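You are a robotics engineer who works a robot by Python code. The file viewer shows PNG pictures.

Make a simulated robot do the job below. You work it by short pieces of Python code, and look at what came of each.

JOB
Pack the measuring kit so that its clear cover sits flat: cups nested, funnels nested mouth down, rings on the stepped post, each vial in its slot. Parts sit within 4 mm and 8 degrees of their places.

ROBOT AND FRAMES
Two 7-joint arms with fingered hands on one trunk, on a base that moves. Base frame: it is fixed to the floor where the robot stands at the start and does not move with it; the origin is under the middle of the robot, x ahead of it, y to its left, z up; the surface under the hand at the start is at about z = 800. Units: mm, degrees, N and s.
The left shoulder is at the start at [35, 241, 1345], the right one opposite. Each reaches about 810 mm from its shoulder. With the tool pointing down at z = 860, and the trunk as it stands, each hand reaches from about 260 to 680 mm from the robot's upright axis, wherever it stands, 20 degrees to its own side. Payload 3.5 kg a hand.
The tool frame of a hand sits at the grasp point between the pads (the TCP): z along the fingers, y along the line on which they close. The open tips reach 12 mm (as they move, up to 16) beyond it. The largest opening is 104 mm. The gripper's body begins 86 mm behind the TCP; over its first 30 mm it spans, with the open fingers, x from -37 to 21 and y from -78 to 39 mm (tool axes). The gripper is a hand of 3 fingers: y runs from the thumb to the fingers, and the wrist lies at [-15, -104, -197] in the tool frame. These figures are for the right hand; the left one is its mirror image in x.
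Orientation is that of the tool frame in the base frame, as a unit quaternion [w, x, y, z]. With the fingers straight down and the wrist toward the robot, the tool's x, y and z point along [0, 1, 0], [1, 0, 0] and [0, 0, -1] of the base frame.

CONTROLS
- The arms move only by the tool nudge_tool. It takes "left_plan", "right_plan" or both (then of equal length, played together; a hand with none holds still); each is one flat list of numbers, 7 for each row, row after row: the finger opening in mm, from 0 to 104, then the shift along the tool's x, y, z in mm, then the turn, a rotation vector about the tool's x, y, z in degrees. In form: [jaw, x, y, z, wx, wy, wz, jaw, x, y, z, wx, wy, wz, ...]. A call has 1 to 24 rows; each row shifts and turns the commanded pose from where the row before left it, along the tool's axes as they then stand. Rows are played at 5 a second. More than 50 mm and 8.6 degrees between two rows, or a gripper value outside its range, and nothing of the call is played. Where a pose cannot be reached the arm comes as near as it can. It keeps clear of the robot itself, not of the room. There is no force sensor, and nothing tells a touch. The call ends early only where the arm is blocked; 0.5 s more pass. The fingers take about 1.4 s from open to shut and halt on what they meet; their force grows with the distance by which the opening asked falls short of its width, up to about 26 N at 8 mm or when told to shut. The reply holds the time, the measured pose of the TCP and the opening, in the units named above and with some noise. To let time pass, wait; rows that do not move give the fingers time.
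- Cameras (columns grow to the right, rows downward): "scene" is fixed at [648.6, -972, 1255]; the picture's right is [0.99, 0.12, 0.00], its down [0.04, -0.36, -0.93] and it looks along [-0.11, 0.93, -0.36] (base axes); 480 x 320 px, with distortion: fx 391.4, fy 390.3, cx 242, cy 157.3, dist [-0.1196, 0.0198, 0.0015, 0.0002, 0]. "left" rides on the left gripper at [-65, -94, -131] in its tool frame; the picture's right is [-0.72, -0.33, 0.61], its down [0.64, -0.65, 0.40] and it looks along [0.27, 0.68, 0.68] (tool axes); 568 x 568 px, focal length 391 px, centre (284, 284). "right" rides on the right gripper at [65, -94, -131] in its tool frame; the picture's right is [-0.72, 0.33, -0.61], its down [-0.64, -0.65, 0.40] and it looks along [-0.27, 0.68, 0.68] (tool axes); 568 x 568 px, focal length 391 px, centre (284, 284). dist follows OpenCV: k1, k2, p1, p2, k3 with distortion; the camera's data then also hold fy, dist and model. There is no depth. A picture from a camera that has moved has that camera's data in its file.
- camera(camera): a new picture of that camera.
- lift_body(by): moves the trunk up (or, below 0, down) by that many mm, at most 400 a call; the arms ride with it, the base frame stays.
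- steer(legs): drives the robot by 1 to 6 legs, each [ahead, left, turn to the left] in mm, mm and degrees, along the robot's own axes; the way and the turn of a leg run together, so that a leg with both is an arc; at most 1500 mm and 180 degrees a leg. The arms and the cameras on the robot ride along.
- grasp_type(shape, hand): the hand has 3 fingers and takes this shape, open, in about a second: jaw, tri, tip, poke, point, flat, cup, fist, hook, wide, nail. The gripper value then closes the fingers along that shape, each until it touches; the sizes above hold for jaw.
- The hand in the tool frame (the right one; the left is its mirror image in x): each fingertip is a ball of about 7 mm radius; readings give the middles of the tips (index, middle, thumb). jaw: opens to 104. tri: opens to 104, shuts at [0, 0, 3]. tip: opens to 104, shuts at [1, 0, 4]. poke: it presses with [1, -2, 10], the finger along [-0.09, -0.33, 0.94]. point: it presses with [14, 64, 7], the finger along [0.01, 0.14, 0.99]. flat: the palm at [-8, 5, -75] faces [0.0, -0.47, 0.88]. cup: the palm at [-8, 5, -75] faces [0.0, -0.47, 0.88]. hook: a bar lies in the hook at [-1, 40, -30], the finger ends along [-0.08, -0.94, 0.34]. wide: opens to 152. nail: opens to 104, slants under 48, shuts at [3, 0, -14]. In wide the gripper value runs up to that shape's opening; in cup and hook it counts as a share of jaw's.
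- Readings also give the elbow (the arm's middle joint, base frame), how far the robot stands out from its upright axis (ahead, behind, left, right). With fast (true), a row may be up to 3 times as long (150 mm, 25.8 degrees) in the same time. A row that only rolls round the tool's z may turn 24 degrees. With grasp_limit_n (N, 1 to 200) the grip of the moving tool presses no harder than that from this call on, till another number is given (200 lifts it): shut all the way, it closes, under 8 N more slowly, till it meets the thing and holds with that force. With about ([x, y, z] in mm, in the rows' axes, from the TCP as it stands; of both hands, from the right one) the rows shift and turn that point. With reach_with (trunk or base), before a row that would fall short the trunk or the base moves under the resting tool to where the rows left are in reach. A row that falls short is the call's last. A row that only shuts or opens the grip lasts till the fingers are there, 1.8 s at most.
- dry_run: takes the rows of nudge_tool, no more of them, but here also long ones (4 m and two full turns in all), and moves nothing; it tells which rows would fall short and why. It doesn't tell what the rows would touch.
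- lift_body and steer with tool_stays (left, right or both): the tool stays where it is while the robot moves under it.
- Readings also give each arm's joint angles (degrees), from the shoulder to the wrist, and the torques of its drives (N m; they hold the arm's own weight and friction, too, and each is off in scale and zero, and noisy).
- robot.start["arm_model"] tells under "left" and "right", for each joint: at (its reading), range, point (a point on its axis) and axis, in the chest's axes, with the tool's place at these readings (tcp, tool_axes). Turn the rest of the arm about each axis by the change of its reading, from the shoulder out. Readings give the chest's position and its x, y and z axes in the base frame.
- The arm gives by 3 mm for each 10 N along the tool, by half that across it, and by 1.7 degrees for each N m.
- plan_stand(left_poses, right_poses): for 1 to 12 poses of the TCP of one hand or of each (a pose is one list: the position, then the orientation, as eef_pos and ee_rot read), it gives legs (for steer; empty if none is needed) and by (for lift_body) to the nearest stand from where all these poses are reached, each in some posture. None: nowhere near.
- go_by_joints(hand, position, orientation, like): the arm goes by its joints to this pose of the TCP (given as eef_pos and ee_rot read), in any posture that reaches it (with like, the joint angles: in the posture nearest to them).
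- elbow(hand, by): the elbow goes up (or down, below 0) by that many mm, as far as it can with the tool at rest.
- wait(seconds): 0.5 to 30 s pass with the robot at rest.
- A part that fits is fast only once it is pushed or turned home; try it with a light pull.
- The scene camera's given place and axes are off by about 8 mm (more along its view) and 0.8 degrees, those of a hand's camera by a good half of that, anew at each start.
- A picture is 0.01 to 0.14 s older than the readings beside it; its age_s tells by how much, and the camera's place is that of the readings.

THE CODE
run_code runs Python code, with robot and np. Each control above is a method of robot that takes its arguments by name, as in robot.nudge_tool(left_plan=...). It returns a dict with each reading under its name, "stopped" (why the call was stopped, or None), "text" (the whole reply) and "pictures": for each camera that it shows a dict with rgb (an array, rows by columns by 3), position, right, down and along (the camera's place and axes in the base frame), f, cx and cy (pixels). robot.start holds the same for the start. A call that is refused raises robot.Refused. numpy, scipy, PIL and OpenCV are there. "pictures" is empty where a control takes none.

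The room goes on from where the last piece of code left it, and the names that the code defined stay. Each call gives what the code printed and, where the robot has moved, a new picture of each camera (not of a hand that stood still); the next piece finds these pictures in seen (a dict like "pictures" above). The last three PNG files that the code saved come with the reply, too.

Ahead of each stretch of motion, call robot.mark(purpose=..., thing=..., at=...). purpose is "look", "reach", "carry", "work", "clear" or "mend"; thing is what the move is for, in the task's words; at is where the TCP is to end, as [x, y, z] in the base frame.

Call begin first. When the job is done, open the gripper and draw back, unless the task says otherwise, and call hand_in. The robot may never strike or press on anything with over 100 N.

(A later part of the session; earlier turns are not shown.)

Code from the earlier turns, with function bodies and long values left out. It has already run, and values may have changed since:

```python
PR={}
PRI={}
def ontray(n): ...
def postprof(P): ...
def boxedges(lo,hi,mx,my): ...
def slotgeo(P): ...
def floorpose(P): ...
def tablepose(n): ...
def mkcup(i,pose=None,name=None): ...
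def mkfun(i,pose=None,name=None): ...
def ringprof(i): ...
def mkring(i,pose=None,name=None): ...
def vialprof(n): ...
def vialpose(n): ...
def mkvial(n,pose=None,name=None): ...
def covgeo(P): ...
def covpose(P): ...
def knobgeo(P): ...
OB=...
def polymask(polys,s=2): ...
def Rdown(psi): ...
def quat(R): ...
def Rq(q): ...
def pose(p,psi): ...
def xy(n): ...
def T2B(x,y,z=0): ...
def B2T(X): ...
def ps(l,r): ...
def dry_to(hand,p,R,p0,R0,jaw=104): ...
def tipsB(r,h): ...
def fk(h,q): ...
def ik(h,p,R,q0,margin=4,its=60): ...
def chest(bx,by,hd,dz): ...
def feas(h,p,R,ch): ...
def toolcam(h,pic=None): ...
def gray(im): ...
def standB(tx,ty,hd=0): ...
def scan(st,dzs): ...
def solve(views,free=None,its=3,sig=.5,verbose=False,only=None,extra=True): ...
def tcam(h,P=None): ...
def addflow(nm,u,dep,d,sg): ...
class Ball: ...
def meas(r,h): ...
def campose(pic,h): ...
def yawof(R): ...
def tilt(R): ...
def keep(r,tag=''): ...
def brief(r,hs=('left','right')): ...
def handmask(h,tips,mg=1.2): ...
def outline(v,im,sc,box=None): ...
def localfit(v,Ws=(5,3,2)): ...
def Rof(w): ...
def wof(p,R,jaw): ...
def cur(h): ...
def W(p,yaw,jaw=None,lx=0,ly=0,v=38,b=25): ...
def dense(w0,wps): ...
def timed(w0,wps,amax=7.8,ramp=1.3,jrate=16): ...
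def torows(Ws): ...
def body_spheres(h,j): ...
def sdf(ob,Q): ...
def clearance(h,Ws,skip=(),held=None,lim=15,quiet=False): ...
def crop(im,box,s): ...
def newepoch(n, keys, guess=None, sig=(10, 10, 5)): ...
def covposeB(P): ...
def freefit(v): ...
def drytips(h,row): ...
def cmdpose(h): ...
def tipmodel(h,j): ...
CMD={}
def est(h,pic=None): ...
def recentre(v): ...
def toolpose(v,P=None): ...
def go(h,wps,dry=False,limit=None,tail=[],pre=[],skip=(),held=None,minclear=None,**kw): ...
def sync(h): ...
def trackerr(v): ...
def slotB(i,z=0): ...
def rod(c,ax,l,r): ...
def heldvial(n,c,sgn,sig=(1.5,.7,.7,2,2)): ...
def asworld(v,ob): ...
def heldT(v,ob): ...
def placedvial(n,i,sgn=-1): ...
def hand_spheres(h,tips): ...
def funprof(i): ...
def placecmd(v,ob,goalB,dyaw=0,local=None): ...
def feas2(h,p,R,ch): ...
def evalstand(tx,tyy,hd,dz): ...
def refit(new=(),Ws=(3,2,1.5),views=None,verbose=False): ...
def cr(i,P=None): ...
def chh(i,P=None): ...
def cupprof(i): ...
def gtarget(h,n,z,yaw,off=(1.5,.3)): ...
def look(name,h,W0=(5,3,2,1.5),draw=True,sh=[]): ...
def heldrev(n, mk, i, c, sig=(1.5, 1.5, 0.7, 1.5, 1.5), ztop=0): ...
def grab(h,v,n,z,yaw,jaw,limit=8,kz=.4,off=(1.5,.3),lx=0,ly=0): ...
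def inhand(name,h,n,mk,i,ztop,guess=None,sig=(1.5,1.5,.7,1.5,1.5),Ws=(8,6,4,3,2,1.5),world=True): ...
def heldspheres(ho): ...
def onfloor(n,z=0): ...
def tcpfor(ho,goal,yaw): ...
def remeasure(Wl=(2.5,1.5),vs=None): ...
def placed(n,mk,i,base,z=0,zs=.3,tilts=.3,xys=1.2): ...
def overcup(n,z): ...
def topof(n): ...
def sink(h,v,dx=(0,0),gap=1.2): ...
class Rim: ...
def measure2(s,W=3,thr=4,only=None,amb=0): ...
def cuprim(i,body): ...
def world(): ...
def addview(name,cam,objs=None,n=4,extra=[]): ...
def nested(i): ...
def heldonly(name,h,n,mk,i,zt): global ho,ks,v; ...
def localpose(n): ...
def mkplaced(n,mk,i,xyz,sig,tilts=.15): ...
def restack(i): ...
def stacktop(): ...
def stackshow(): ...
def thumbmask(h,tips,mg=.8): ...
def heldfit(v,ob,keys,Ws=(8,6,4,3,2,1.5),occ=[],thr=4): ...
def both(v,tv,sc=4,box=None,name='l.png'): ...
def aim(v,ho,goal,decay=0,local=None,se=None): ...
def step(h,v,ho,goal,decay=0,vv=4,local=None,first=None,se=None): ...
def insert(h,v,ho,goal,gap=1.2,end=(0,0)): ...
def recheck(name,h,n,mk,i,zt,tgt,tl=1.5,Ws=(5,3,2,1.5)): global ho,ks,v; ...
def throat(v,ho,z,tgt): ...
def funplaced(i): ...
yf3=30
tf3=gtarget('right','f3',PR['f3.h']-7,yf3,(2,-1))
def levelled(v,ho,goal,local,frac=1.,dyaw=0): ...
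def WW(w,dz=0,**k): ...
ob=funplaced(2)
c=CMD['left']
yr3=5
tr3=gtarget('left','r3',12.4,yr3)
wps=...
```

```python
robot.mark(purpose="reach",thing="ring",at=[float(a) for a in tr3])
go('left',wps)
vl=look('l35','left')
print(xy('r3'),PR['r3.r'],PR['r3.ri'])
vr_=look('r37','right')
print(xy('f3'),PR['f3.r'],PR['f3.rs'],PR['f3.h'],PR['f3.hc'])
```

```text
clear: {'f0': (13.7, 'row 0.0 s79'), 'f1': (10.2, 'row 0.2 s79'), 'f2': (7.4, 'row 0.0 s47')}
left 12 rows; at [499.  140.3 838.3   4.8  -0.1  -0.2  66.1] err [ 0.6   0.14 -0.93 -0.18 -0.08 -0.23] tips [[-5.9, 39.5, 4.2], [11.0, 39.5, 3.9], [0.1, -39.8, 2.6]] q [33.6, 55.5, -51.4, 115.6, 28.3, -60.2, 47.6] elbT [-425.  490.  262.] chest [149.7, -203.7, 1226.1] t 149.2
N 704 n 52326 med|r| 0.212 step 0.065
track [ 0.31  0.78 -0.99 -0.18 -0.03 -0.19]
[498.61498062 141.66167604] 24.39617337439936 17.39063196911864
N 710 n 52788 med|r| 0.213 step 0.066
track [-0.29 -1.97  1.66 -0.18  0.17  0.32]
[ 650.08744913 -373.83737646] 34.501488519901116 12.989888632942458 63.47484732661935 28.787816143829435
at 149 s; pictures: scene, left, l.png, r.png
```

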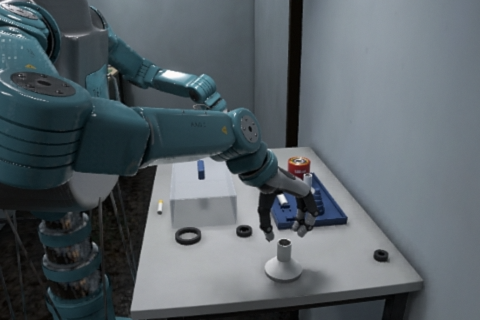

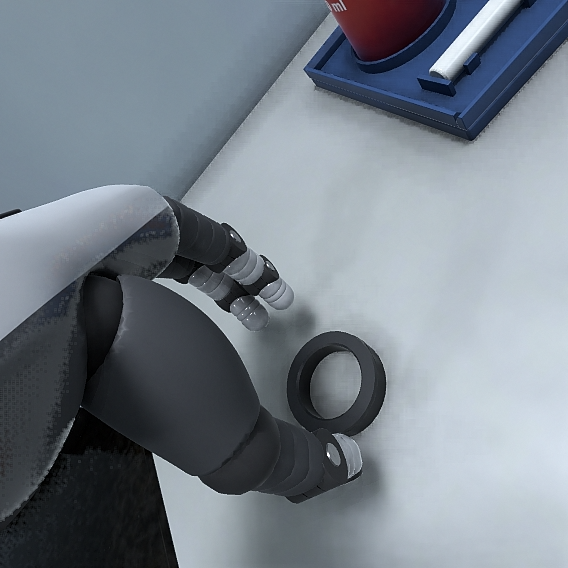

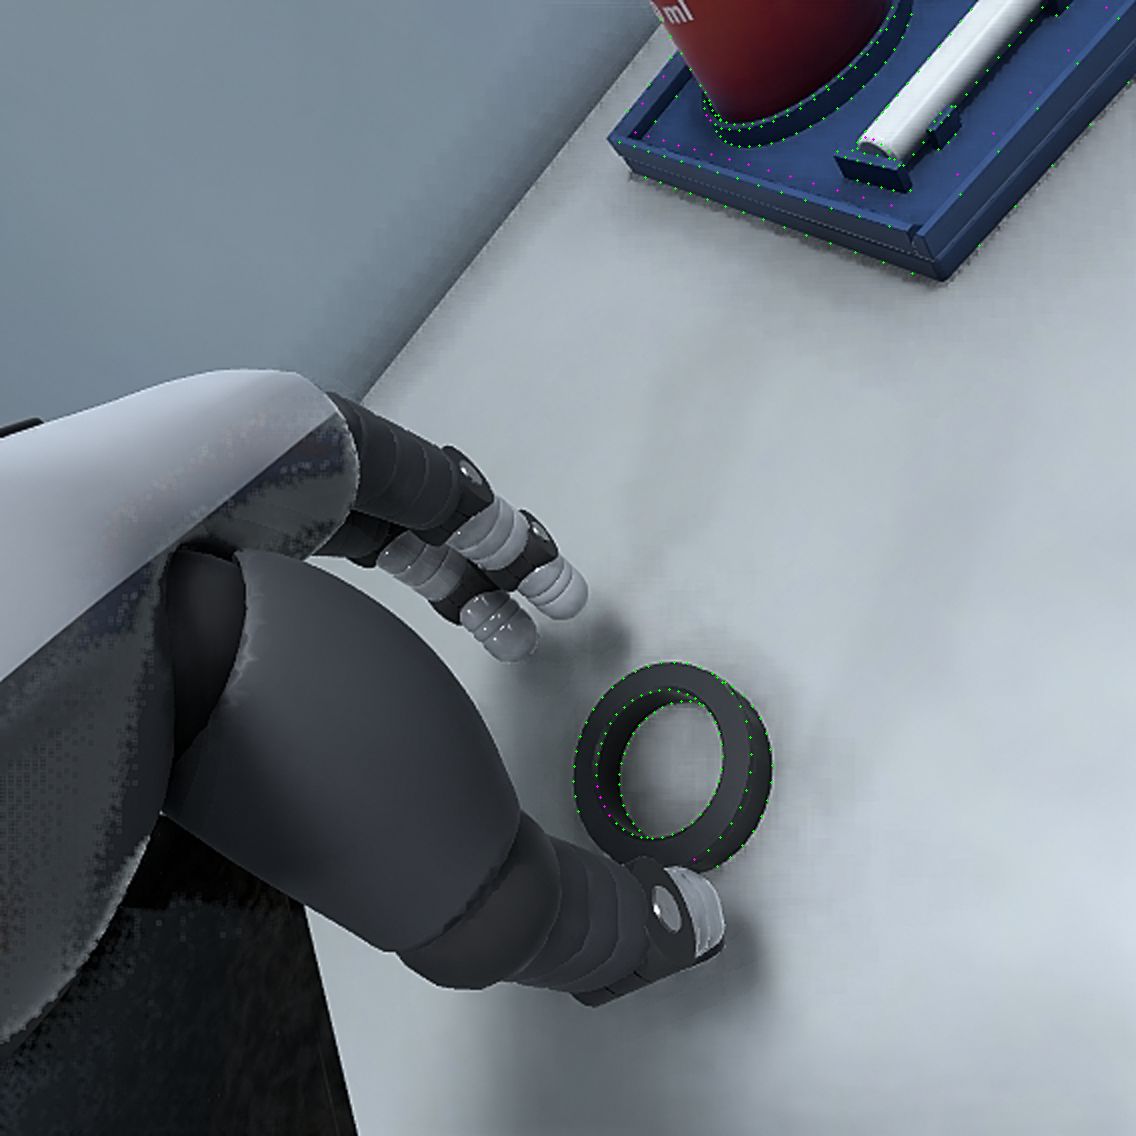

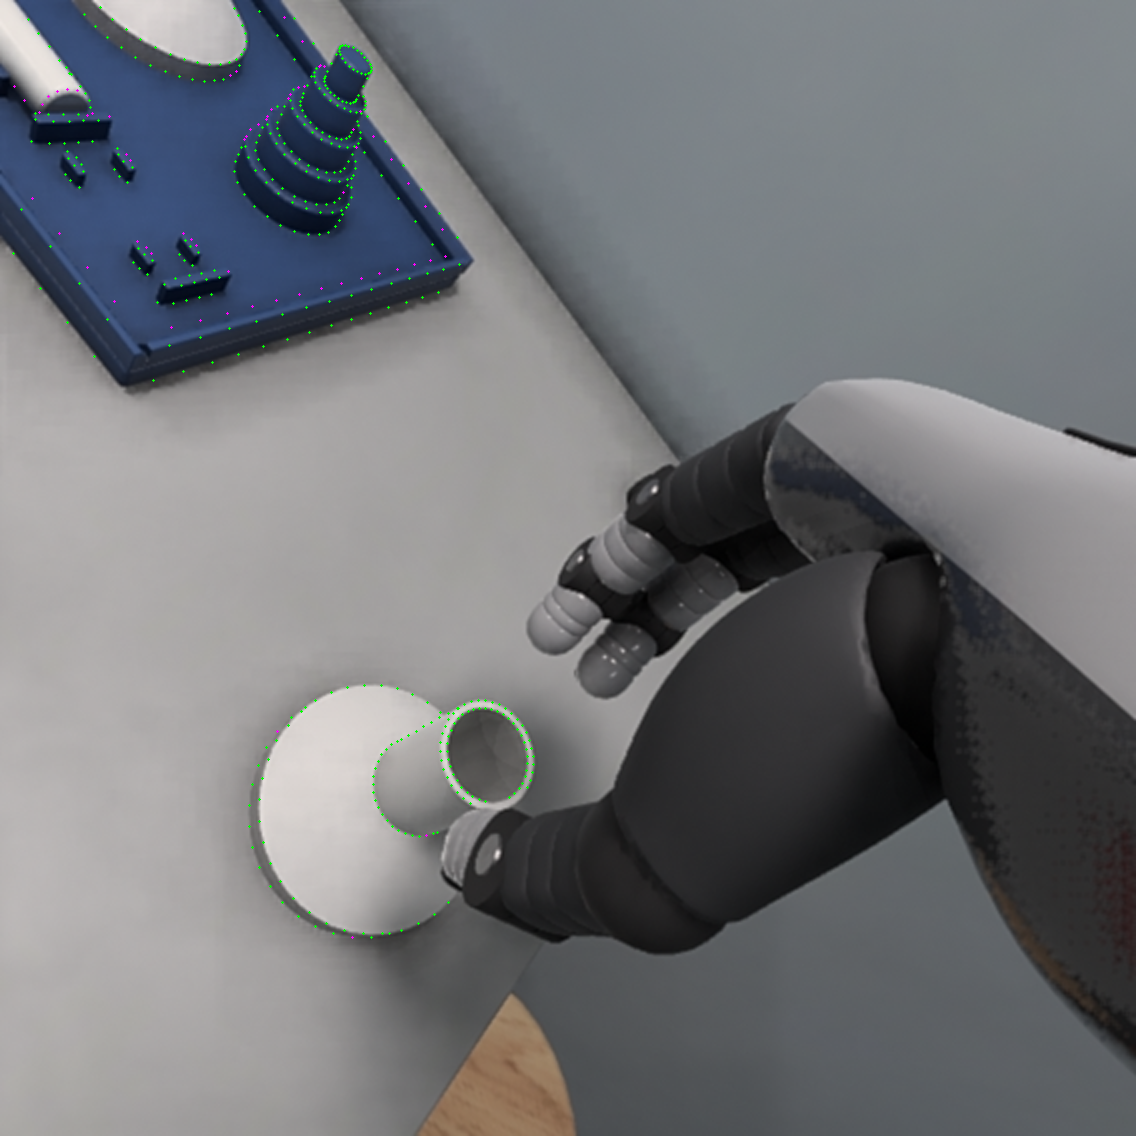

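```python
robot.mark(purpose="reach",thing="funnel",at=[float(a) for a in tf3])
grab('right',vr_,'f3',PR['f3.h']-7,yf3,40,off=(2,-1))
v,ho,ks=inhand('r38','right','f3',mkfun,3,PR['f3.h'])
```

```text
clear: {}
right 6 rows; at [ 649.7 -369.6  856.9   29.8    0.1    0.3   16.5] err [-0.47  0.6   0.22 -0.22  0.12  0.3 ] tips [[5.5, 13.8, 3.0], [-11.4, 15.1, 5.3], [-0.3, -19.0, 2.8]] q [64.9, 65.1, -84.6, 109.9, 42.3, -43.4, 46.4] elbT [-392. -488.  345.] chest [149.7, -203.7, 1226.1] t 152.0
guess [-3.8 -1.8 -7.5]
held h.f3.x=-2.95(0.15) h.f3.y=-1.13(0.25) h.f3.z=-7.00(0.31) h.f3.a=-0.12(0.19) h.f3.b=-0.37(0.15)
N 716 n 53111 med|r| 0.213 step 0.046
track [-0.8  -0.25  1.03 -0.2   0.09  0.31]
at 152 s; pictures: scene, right, r.png
```

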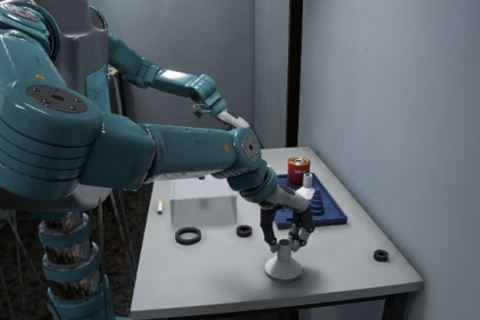

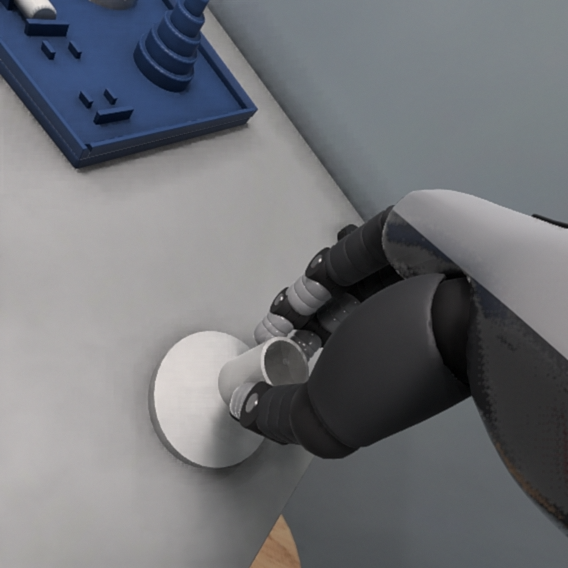

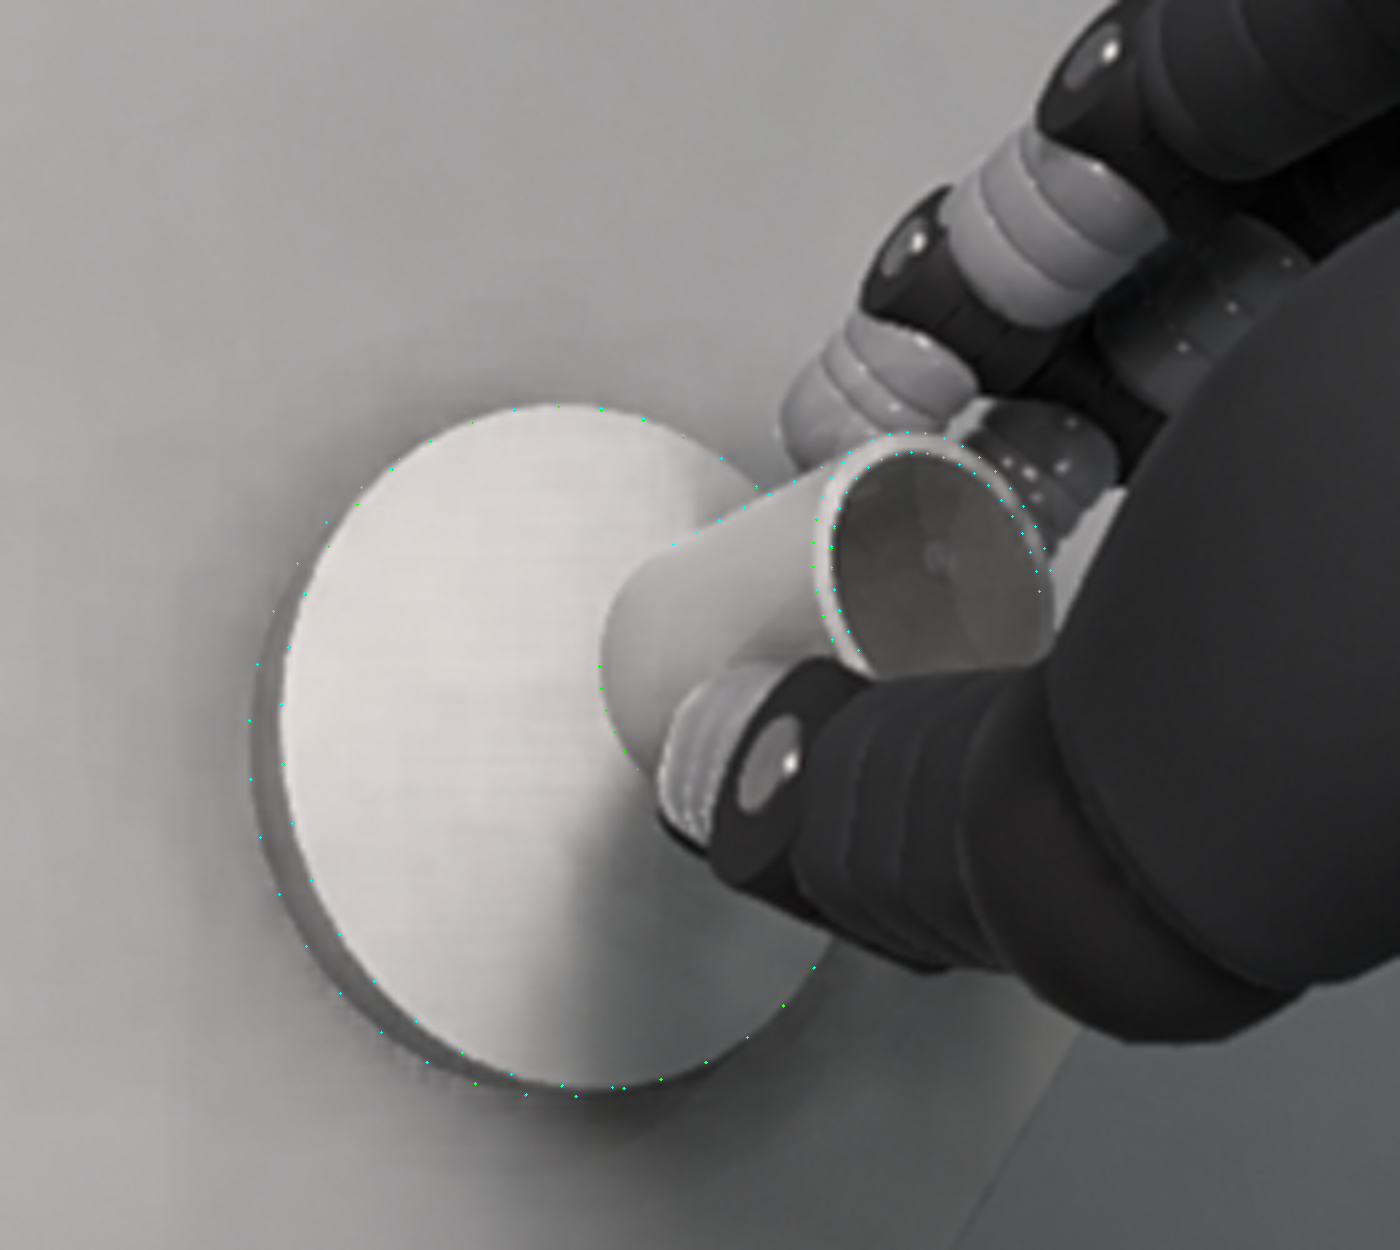

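```python
yp=26
goal=topof('f2')+np.array([0,0,9-28.])
tp=tcpfor(ho,goal,yp); print(tp,B2T(tp))
c=CMD['right']
robot.mark(purpose="carry",thing="funnel",at=[float(tp[0]),float(tp[1]),float(tp[2])-38])
zt=800.9+143
wps=[W(c[:3]+[0,0,25],yf3,v=16,b=12),W([c[0]+12,c[1]+50,zt],yf3,v=32,b=45),W([tp[0],tp[1],zt],yp,v=36,b=14),W(tp,yp,v=14)]
go('right',wps,dry=True,held=heldspheres(ho))
```

```text
[702.36196921 -75.65939905 907.31195832] [ 22.61655277   4.00264716 106.40769868]
clear: {'f3': (-6.0, 'row 1.2 s79'), 'f1': (13.8, 'row 15.0 s173'), 'f2': (9.8, 'row 15.0 s168'), 'table': (-0.9, 'row 0.0 s105')}
DRY 15 every row is in reach
at 152 s; pictures: scene
```

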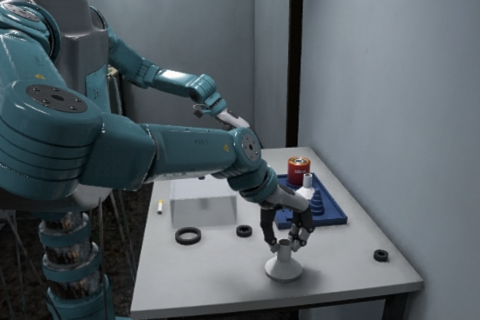

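```python
OB.pop('f3',None)
go('right',wps,held=heldspheres(ho))
recheck('r39','right','f3',mkfun,3,PR['f3.h'],lambda:topof('f2'))
throat(v,ho,28,topof('f2'))
```

```text
clear: {'f1': (13.8, 'row 15.0 s173'), 'f2': (9.8, 'row 15.0 s168'), 'table': (-0.9, 'row 0.0 s105')}
right 15 rows; at [700.9 -76.  909.1  25.9   0.2   0.   16.7] err [-1.5  -0.36  1.8  -0.06  0.2   0.01] tips [[5.5, 13.8, 3.0], [-11.3, 14.7, 4.3], [-0.3, -19.0, 2.8]] q [77.9, 11.7, -83.6, 72.5, 42.0, -63.9, 56.2] elbT [-241. -260.  327.] chest [149.7, -203.9, 1224.7] t 155.7
guess [-2.9 -1.1 -7. ]
held h.f3.x=-3.01(0.14) h.f3.y=-1.18(0.22) h.f3.z=-7.02(0.26) h.f3.a=0.60(0.19) h.f3.b=-0.74(0.15)
N 722 n 53945 med|r| 0.212 step 0.046
track [-1.17 -0.31  1.42  0.29  0.18 -0.05]
foot [20.27 -0.23 51.38] axis [0.59 0.93] target [22.31  0.52 68.95] off [ -2.04  -0.75 -17.56]
throat off [-1.75 -0.29 10.43]
at 156 s; pictures: scene, right, r.png
```

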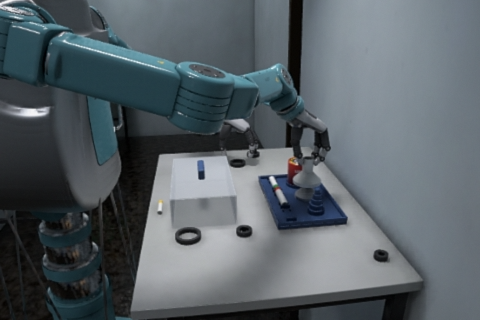

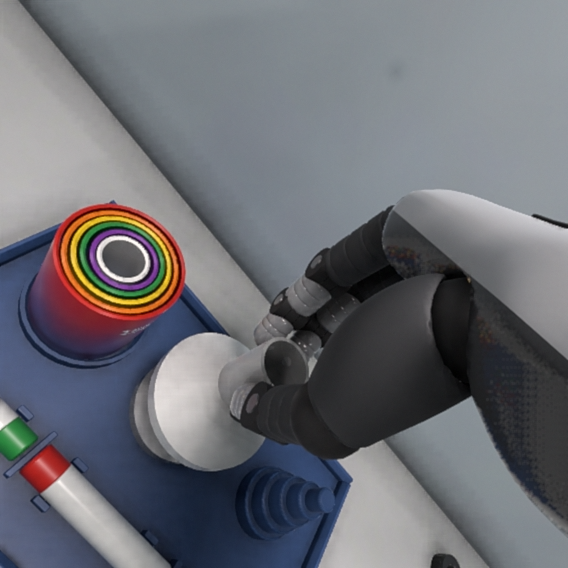

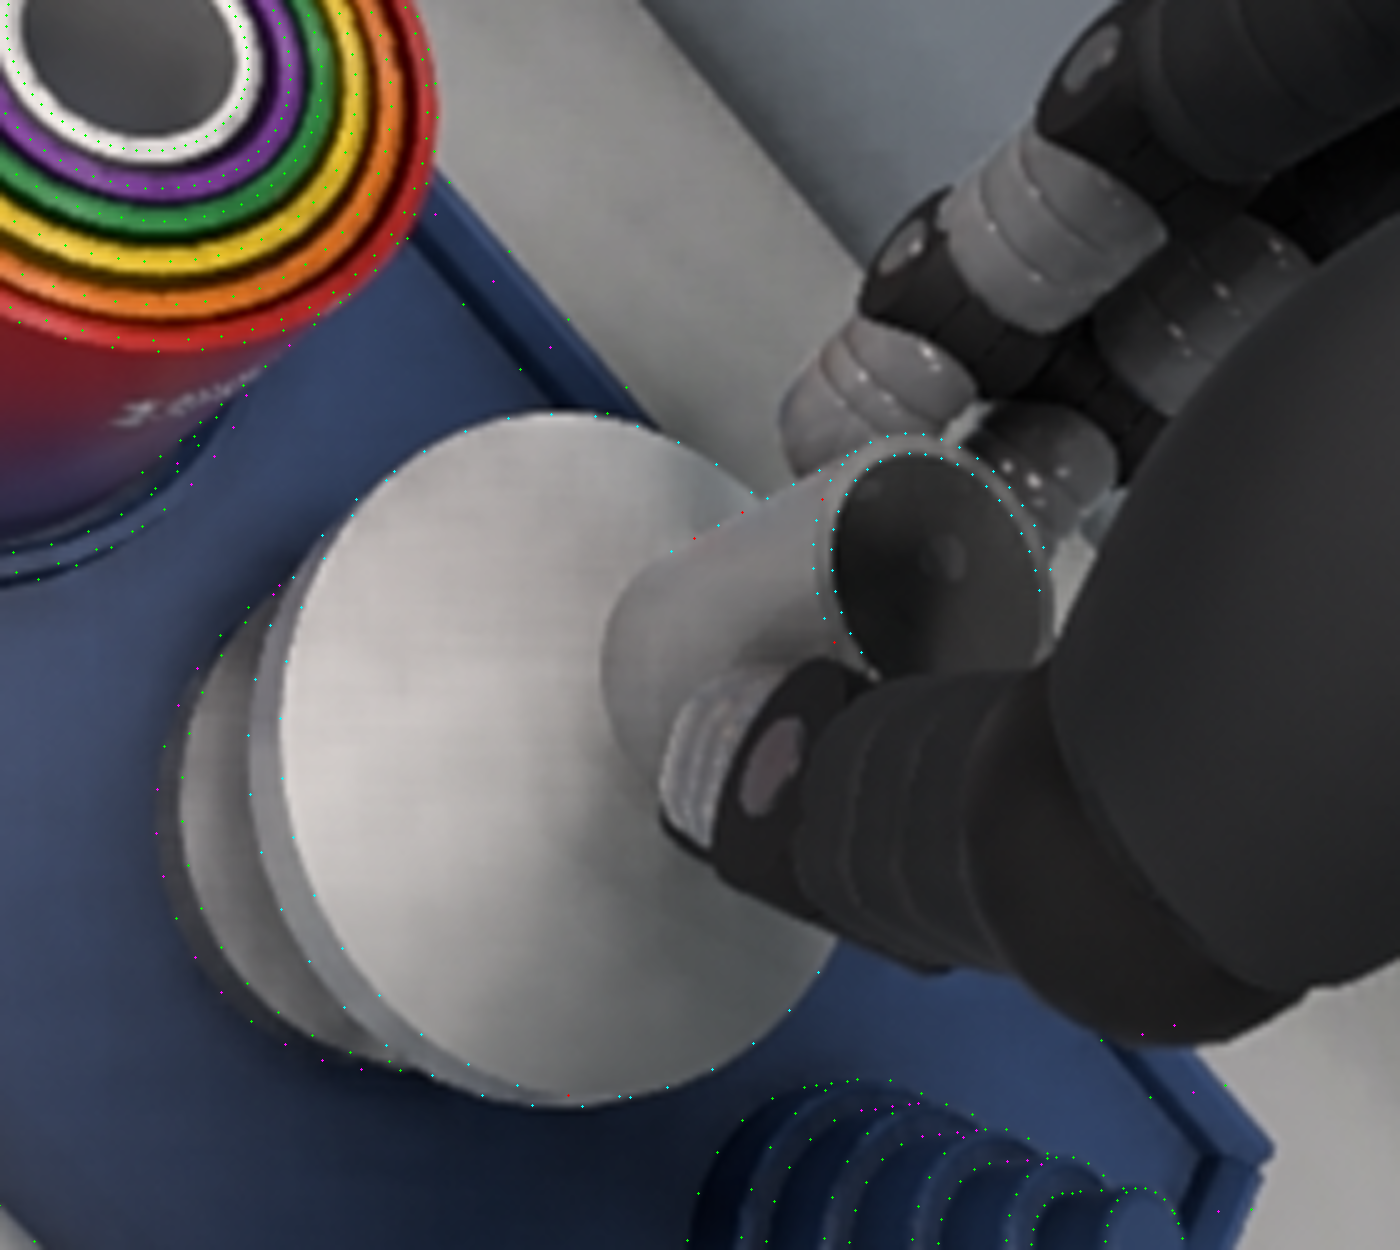

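```python
import dis
w=levelled(v,ho,topof('f2')+np.array([0,0,3.5]),[0,0,28]); print(w, CMD['right'])
go('right',[WW(w,0,v=4)],held=heldspheres(ho))
recheck('r40','right','f3',mkfun,3,PR['f3.h'],lambda:topof('f2'))
throat(v,ho,28,topof('f2'))
```

```text
[703.81763828 -75.47309386 900.444836    26.          -0.76995219   0.79173922   0.        ] [702.36196921 -75.65939905 907.31195832  26.           0.           0.           0.        ]
clear: {'f0': (11.5, 'row 3.0 s173'), 'f1': (6.8, 'row 3.0 s173'), 'f2': (2.8, 'row 3.0 s172')}
right 3 rows; at [703.  -75.1 900.3  25.9  -0.6   0.8  16.7] err [-0.84  0.36 -0.12 -0.1   0.15  0.  ] tips [[5.5, 13.8, 3.0], [-11.3, 14.7, 4.3], [-0.3, -19.0, 2.8]] q [76.8, 12.0, -83.6, 72.3, 40.7, -62.1, 56.8] elbT [-241. -260.  323.] chest [149.7, -204.0, 1224.7] t 156.5
guess [-3.  -1.2 -7. ]
held h.f3.x=-3.00(0.14) h.f3.y=-1.20(0.22) h.f3.z=-7.05(0.26) h.f3.a=0.59(0.19) h.f3.b=-0.77(0.15)
N 728 n 54785 med|r| 0.212 step 0.046
track [-1.43 -0.26  0.27 -0.13  0.21 -0.04]
foot [22.    0.6  43.33] axis [0.02 0.03] target [22.3   0.52 68.95] off [ -0.31   0.08 -25.61]
throat off [-0.3   0.1   2.39]
at 157 s; pictures: scene, right, r.png
```

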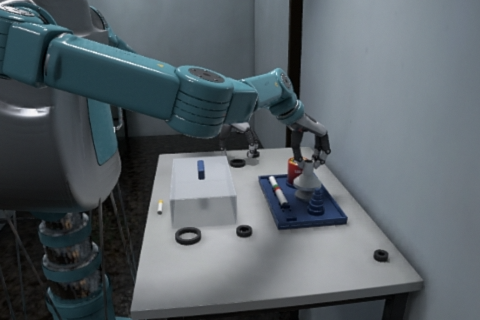

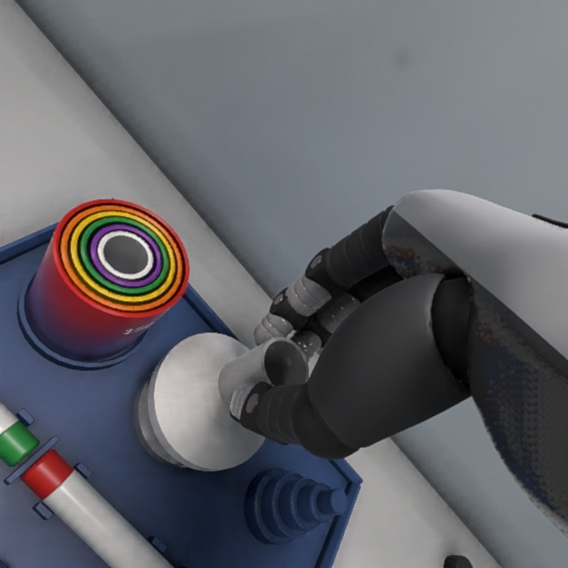

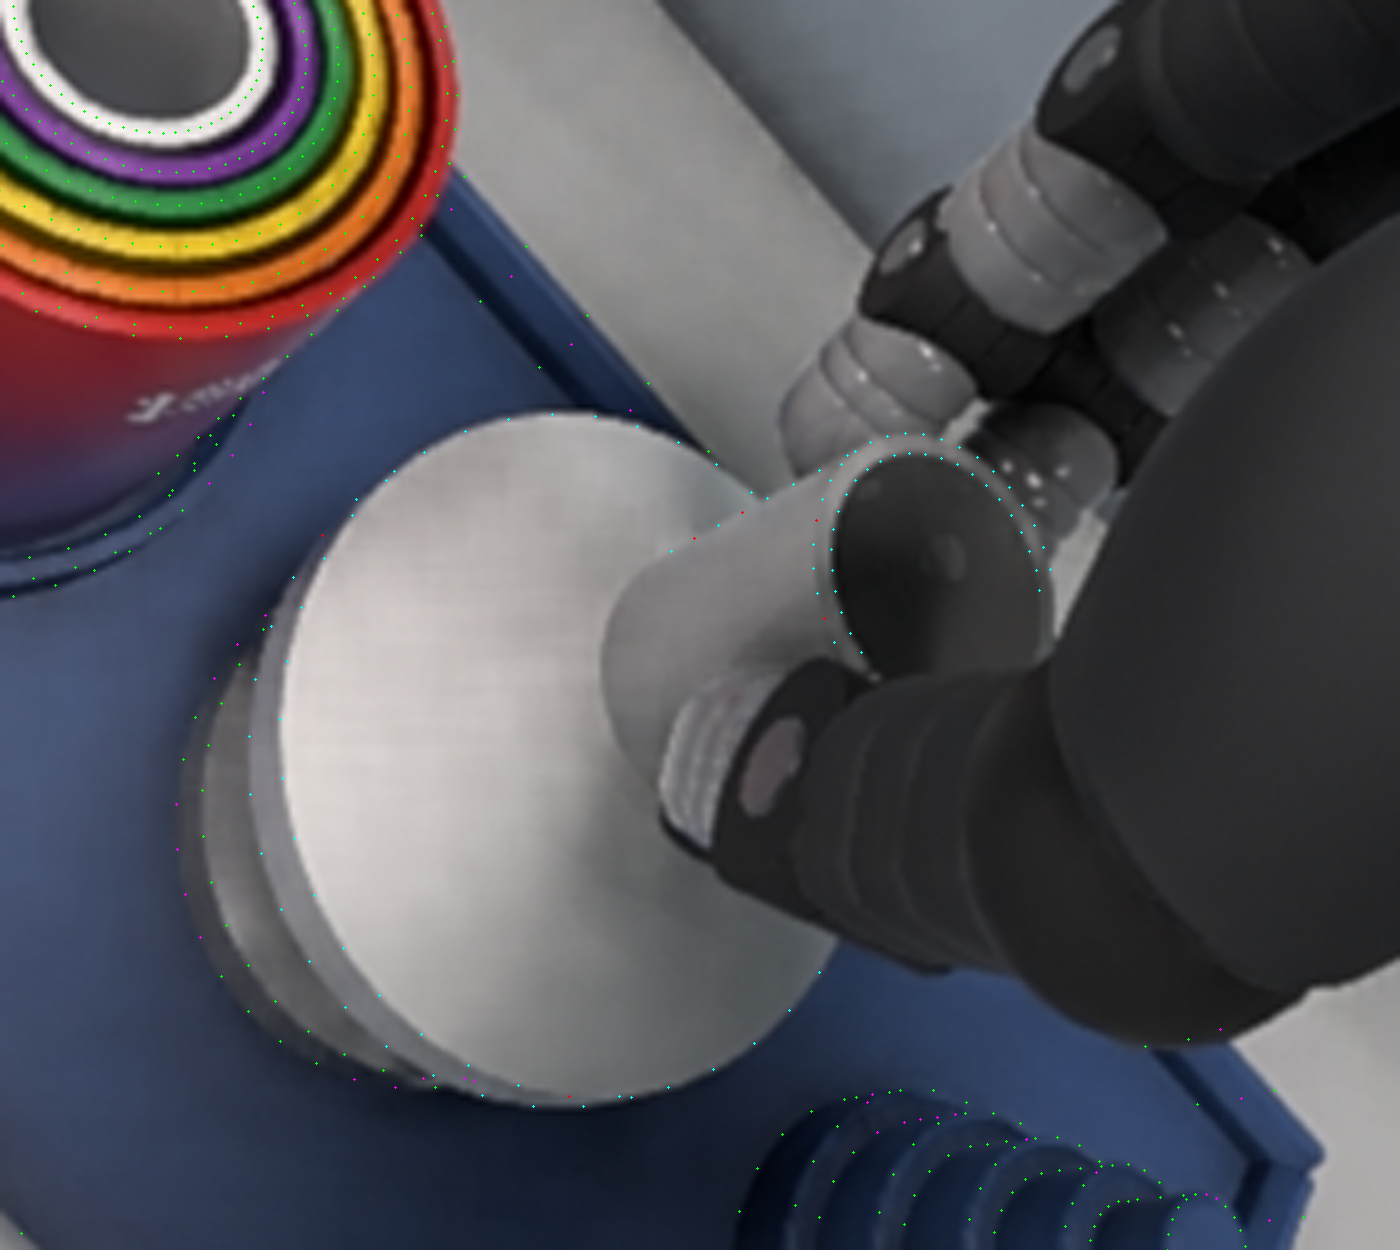

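```python
g=onfloor('cone',2.4).copy(); g[:2]=0.3*g[:2]+0.7*topof('f2')[:2]
step('right',v,ho,g,first=4,vv=6)
recheck('r41','right','f3',mkfun,3,PR['f3.h'],lambda:onfloor('cone',0))
```

```text
shift [  0.23  -0.18 -31.87]
clear: {'f0': (2.2, 'row 8.0 s79'), 'f1': (-1.9, 'row 8.0 s79'), 'f2': (-3.5, 'row 6.8 s79')}
right 8 rows; at [702.8 -76.6 870.3  25.9  -0.6   0.7  16.7] err [-1.2  -0.98  1.74 -0.09  0.19 -0.05] tips [[5.5, 13.8, 3.0], [-11.3, 14.7, 4.3], [-0.3, -19.0, 2.8]] q [73.8, 10.9, -84.3, 68.9, 38.2, -58.7, 56.9] elbT [-245. -253.  308.] chest [149.7, -203.9, 1224.7] t 158.4
guess [-3.  -1.2 -7. ]
held h.f3.x=-2.97(0.14) h.f3.y=-1.27(0.23) h.f3.z=-7.13(0.26) h.f3.a=0.58(0.19) h.f3.b=-0.84(0.15)
N 734 n 55613 med|r| 0.211 step 0.046
track [-1.04 -0.41  1.6  -0.13  0.17 -0.07]
foot [22.51  0.05 12.87] axis [-0.04  0.12] target [21.88  0.02  9.06] off [0.64 0.03 3.8 ]
at 158 s; pictures: scene, right, r.png
```

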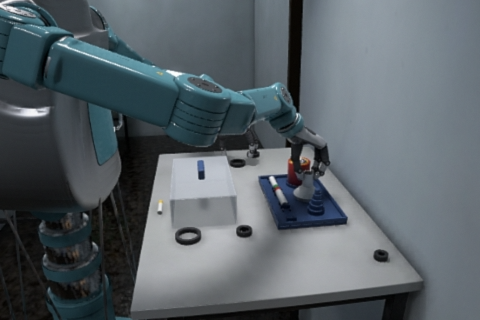

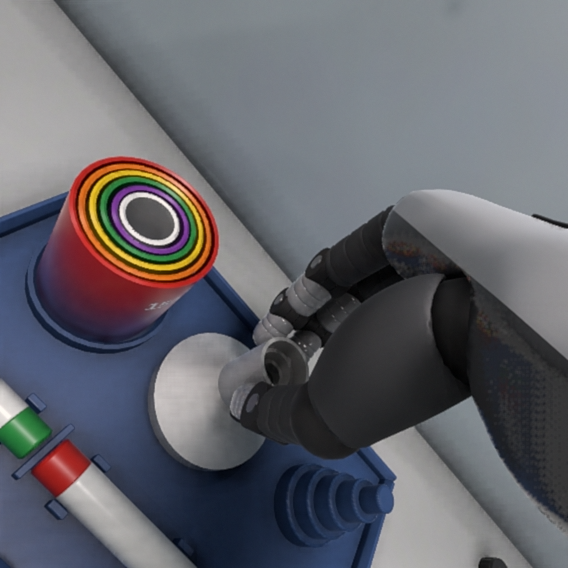

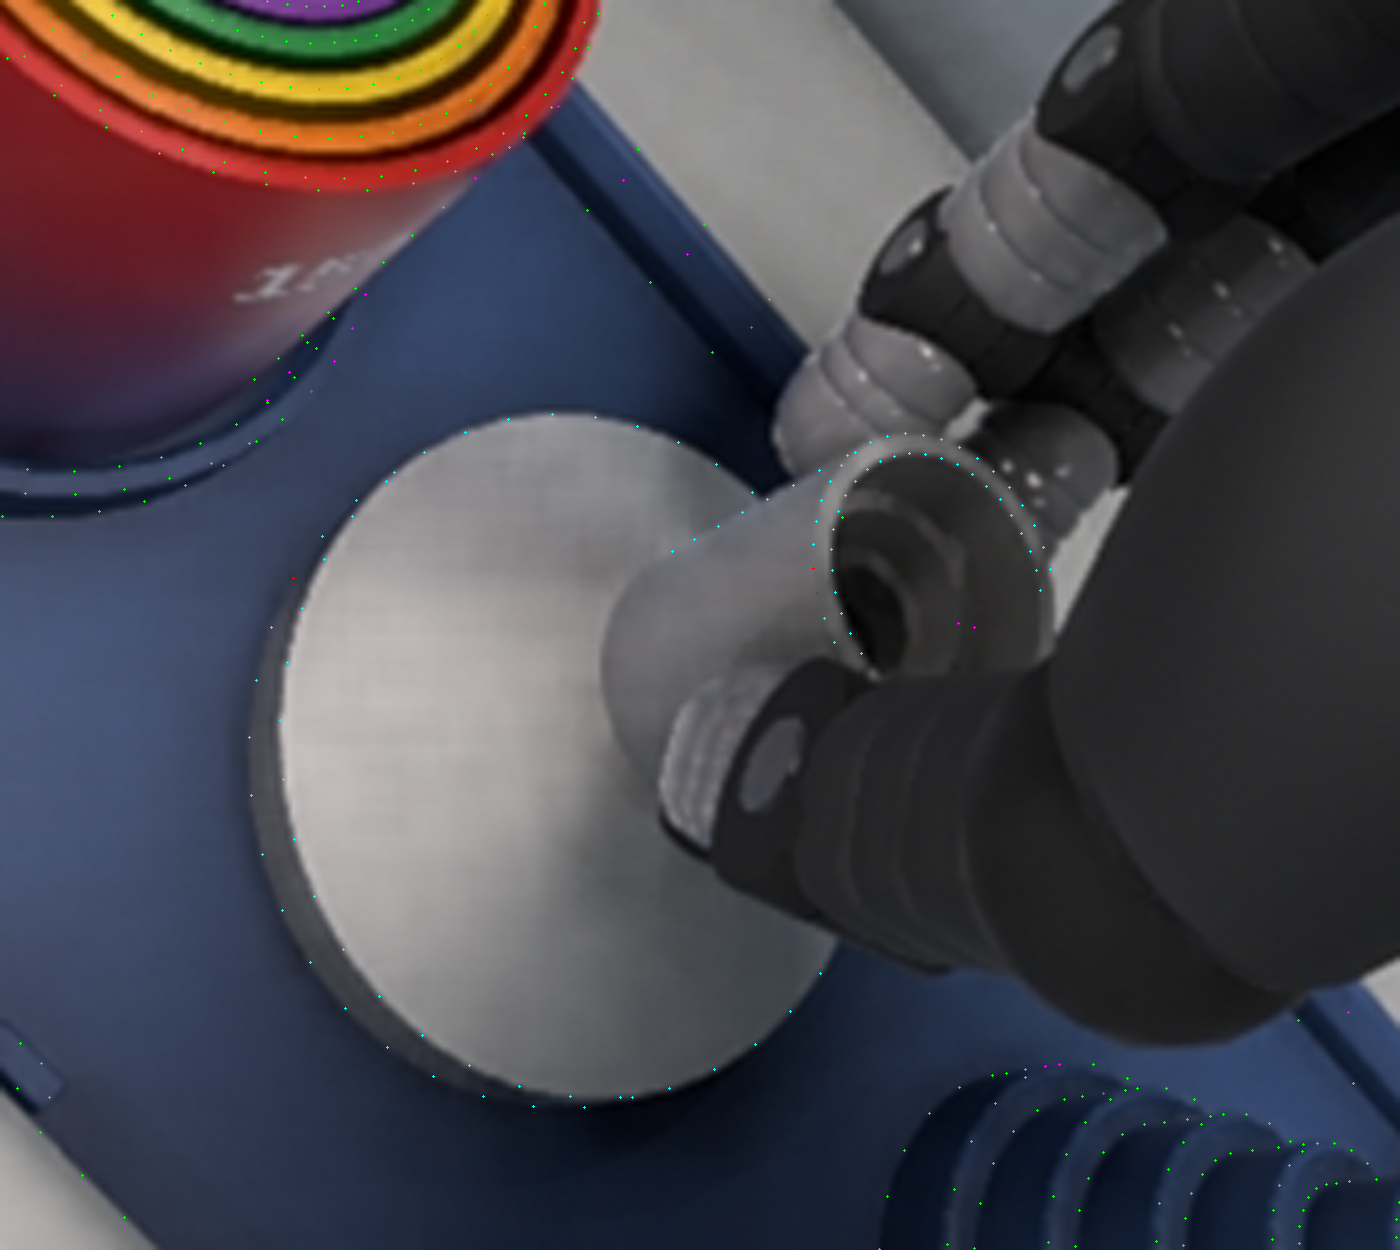

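```python
c=CMD['right']
go('right',[W(c[:3]+[0,0,-2.2],c[3],lx=c[4],ly=c[5],v=3)],skip=('f0','f1','f2'))
robot.mark(purpose="clear",thing="funnel",at=[float(a) for a in CMD['right'][:3]])
go('right',[],tail=[40])
ob=funplaced(3)
v=look('r42','right')
print({k:round(float(PR[k]),2) for k in PR if k.startswith(ob.tag)})
print(B2T(topof('f3')))
```

```text
clear: {}
right 2 rows; at [702.6 -76.8 868.   25.9  -0.6   0.7  16.7] err [-1.43 -1.19  1.61 -0.09  0.2  -0.07] tips [[5.5, 13.8, 3.0], [-11.3, 14.7, 4.3], [-0.3, -19.0, 2.8]] q [73.6, 10.8, -84.4, 68.6, 38.0, -58.4, 56.9] elbT [-245. -256.  308.] chest [149.7, -203.9, 1224.7] t 159.1
right 1 rows; at [702.6 -76.9 867.7  25.9  -0.6   0.7  38.2] err [-1.4  -1.3   1.34 -0.09  0.2  -0.07] tips [[6.4, 27.4, 4.1], [-11.3, 26.8, 3.4], [0.0, -27.9, 2.9]] q [73.5, 10.8, -84.4, 68.5, 38.0, -58.3, 56.9] elbT [-245. -256.  308.] chest [149.7, -203.9, 1224.7] t 160.5
N 745 n 56516 med|r| 0.21 step 0.068
track [-1.02 -0.62  0.58 -0.12  0.19 -0.07]
{'q22.f3.x': 22.6, 'q22.f3.y': -0.12, 'q22.f3.z': 0.94, 'q22.f3.a': -0.17, 'q22.f3.b': -0.25}
[22.32690836  0.06875178 73.46461382]
at 161 s; pictures: scene, right, r.png
```

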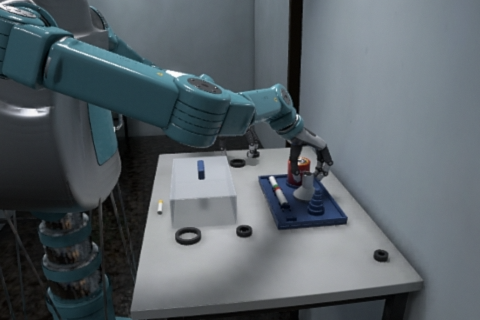

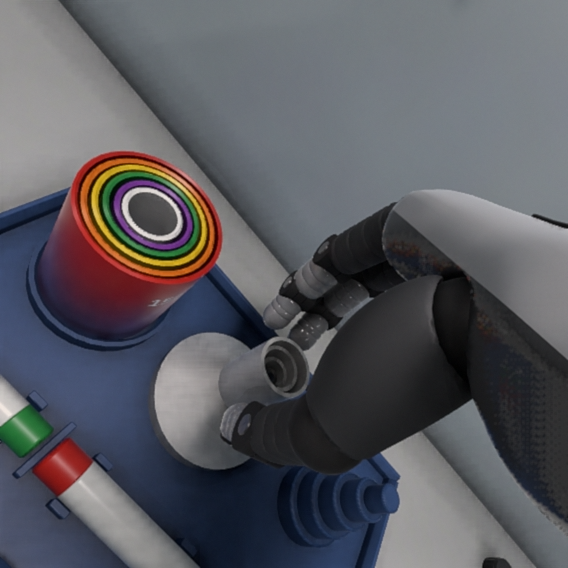

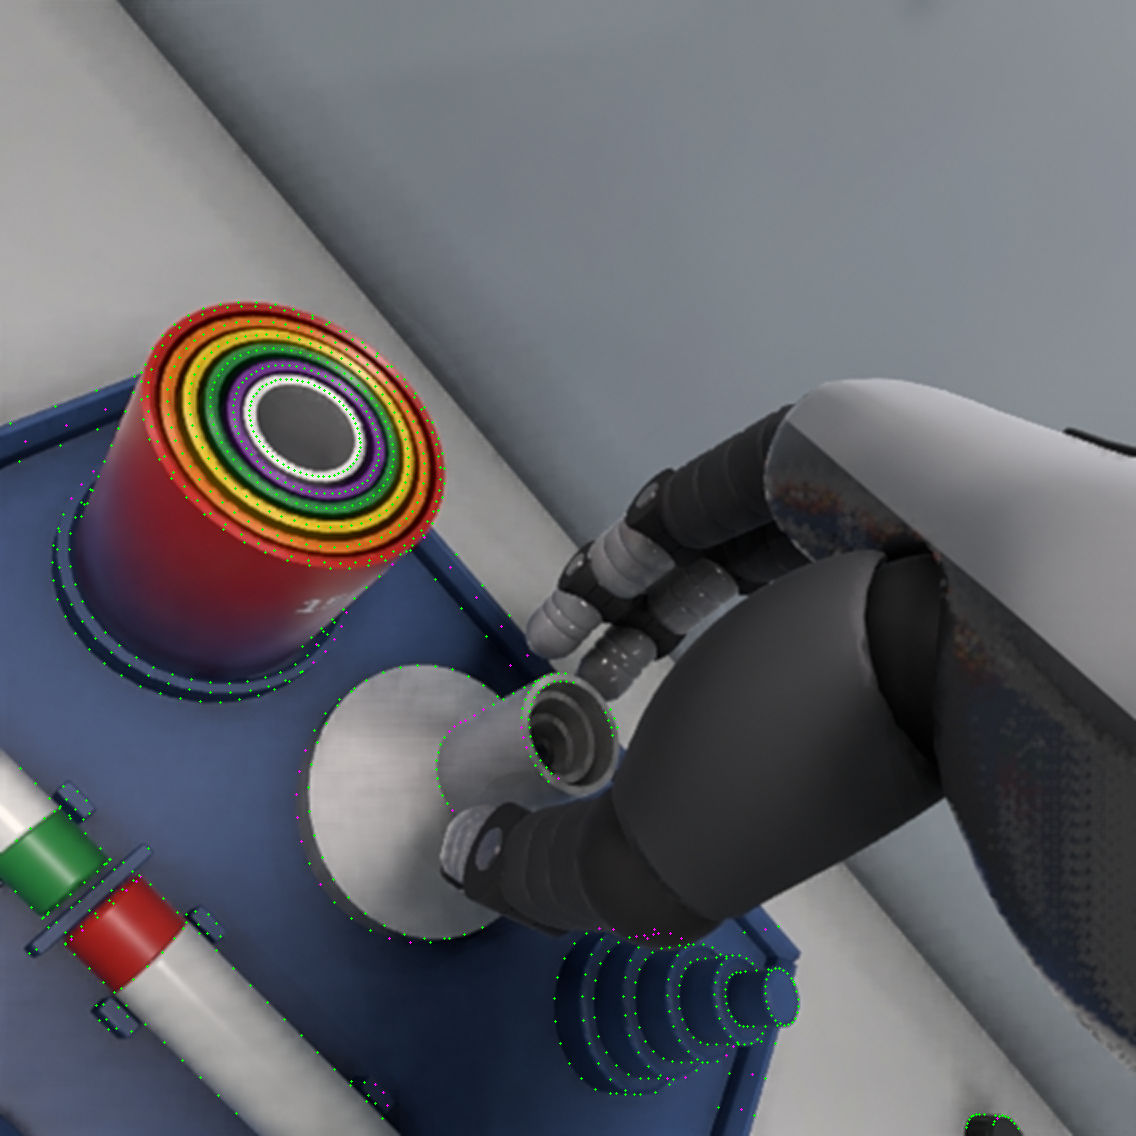

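```python
PRI[ob.tag+'a']=(0,.3);PRI[ob.tag+'b']=(0,.3);PRI[ob.tag+'z']=(.85,.2)
c=CMD['right']
for yr4 in (14,22,30):
    tr4=gtarget('right','r4',12.4,yr4)
    wps=[W(c[:3]+[0,0,42],26,40,v=26,b=20),W(T2B(-90,-130,112),26,60,v=45,b=50),W(tr4+[10,-5,62],yr4,72,v=40,b=20),W(tr4+[0,0,26],yr4,72,v=20)]
    print(yr4,B2T(tr4))
    go('right',wps+[W(tr4,yr4,72,v=10)],dry=True,skip=('r4',))
```

```text
14 [-275.71777363 -132.40399724   12.4       ]
clear: {'f0': (12.8, 'row 0.0 s79'), 'f1': (9.4, 'row 0.2 s79'), 'f2': (7.9, 'row 0.0 s79'), 'f3': (4.9, 'row 1.0 s79'), 'table': (1.2, 'row 16.0 s23')}
DRY 16 right hand would fall short: row 11 (row 11: joint 4 at its end (1 is at the shoulder); short by 11.0 mm and 1.0 degrees; another posture of the arm reaches the last pose; with reach_with the robot looks for a place from which the rows are in reach)
22 [-275.92365103 -132.46021055   12.4       ]
clear: {'cov': (13.9, 'row 15.5 s2'), 'f0': (12.8, 'row 0.0 s79'), 'f1': (9.4, 'row 0.2 s79'), 'f2': (7.9, 'row 0.0 s79'), 'f3': (4.9, 'row 1.0 s79'), 'table': (1.2, 'row 16.0 s23')}
DRY 16 right hand would fall short: row 11 (row 11: joint 4 at its end (1 is at the shoulder); short by 18.0 mm and 0.0 degrees; another posture of the arm reaches the last pose; with reach_with the robot looks for a place from which the rows are in reach)
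30 [-276.11970146 -132.54452939   12.4       ]
clear: {'cov': (7.0, 'row 14.0 s7'), 'f0': (12.8, 'row 0.0 s79'), 'f1': (9.4, 'row 0.2 s79'), 'f2': (7.9, 'row 0.0 s79'), 'f3': (4.9, 'row 1.0 s79'), 'table': (1.2, 'row 16.0 s23')}
DRY 16 right hand would fall short: row 11 (row 11: joint 4 at its end (1 is at the shoulder); short by 16.0 mm and 0.0 degrees; another posture of the arm reaches the last pose; with reach_with the robot looks for a place from which the rows are in reach)
at 161 s; pictures: scene
```

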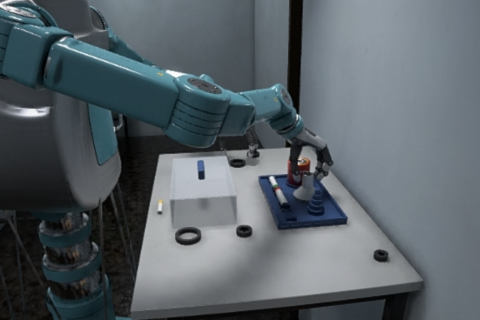

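```python
for yr4 in (8,14,20):
  for hz in (26,20):
    tr4=gtarget('right','r4',12.4,yr4)
    wps=[W(c[:3]+[0,0,42],26,40,v=26,b=20),W(T2B(-70,-110,108),22,60,v=45,b=50),W(T2B(-200,-165,48),yr4,72,v=40,b=30),W(tr4+[0,0,hz],yr4,72,v=20)]
    print(yr4,hz)
    go('right',wps+[W(tr4,yr4,72,v=10)],dry=True,skip=('r4','f0','f1','f2'))
print(robot.start['arm_model']['right'])
```

```text
8 26
clear: {'f3': (4.9, 'row 1.0 s79'), 'table': (1.2, 'row 16.0 s23')}
DRY 16 every row is in reach
8 20
clear: {'f3': (4.9, 'row 1.0 s79'), 'table': (1.2, 'row 16.0 s23')}
DRY 16 every row is in reach
14 26
clear: {'f3': (4.9, 'row 1.0 s79'), 'table': (1.2, 'row 16.0 s23')}
DRY 16 every row is in reach
14 20
clear: {'f3': (4.9, 'row 1.0 s79'), 'table': (1.2, 'row 16.0 s23')}
DRY 16 every row is in reach
20 26
clear: {'f3': (4.9, 'row 1.0 s79'), 'table': (1.2, 'row 16.0 s23')}
DRY 16 every row is in reach
20 20
clear: {'f3': (4.9, 'row 1.0 s79'), 'table': (1.2, 'row 16.0 s23')}
DRY 16 every row is in reach
{'at': [15.83, 27.76, -20.04, 128.89, 15.38, -95.87, 32.08], 'range': [[-66.0, 170.0], [-23.0, 147.0], [-147.0, 147.0], [2.0, 144.0], [-164.0, 164.0], [-115.0, 115.0], [-172.0, 172.0]], 'point': [[20.0, -173.5, 0.0], [20.0, -240.5, 0.0], [41.8, -282.7, -77.0], [120.0, -372.3, -253.8], [194.7, -330.2, -216.2], [305.6, -230.1, -99.9], [340.5, -230.1, -142.4]], 'axis': [[0.0, -1.0, 0.0], [-0.9621, 0.0, -0.2728], [0.2414, -0.4658, -0.8513], [0.2102, -0.8313, 0.5145], [0.5857, 0.5284, 0.6146], [0.4103, -0.8472, 0.3374], [0.6354, 0.0001, -0.7722]], 'slides': [False, False, False, False, False, False, False], 'tcp': [418.4, -215.0, -292.5], 'tool_axes': [[-0.0001, 1.0, 0.0001], [0.9991, 0.0001, 0.0427], [0.0427, 0.0001, -0.9991]]}
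at 161 s; pictures: scene
```

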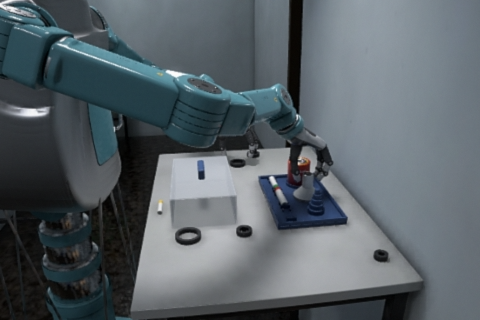

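```python
yr4=14
tr4=gtarget('right','r4',12.4,yr4)
wps=[W(c[:3]+[0,0,42],26,40,v=26,b=20),W(T2B(-70,-110,108),22,60,v=45,b=50),W(T2B(-200,-165,48),yr4,72,v=40,b=30),W(tr4+[0,0,24],yr4,72,v=20)]
robot.mark(purpose="reach",thing="ring",at=[float(a) for a in tr4])
go('right',wps)
vr_=look('r43','right')
print(xy('r4'),PR['r4.r'],PR['r4.ri'],[ (k,round(float(PR[k]),2)) for k in PR if k.startswith('ring') or k.startswith('covB')])
```

```text
clear: {'f0': (12.8, 'row 0.0 s79'), 'f1': (9.4, 'row 0.2 s79'), 'f2': (7.9, 'row 0.0 s79'), 'f3': (4.9, 'row 1.0 s79')}
right 14 rows; at [ 443.4 -282.3  837.7   14.2    0.1    0.2   73.1] err [-2.6  -1.97  0.36  0.21  0.13  0.18] tips [[6.3, 42.3, 4.6], [-11.1, 41.9, 3.9], [-0.1, -43.1, 2.3]] q [50.5, 47.3, -97.3, 141.1, 1.7, -93.1, 95.0] elbT [-373. -429.  256.] chest [148.9, -202.9, 1226.0] t 163.7
N 751 n 57052 med|r| 0.211 step 0.068
track [-2.92 -1.76  0.57  0.17  0.12  0.22]
[ 446.68455785 -281.75654071] 27.833737358697952 20.86221422409131 [('ring.h', 10.22), ('covB.x', 442.52), ('covB.y', -114.65), ('covB.yaw', 14.16)]
at 164 s; pictures: scene, right, r.png
```

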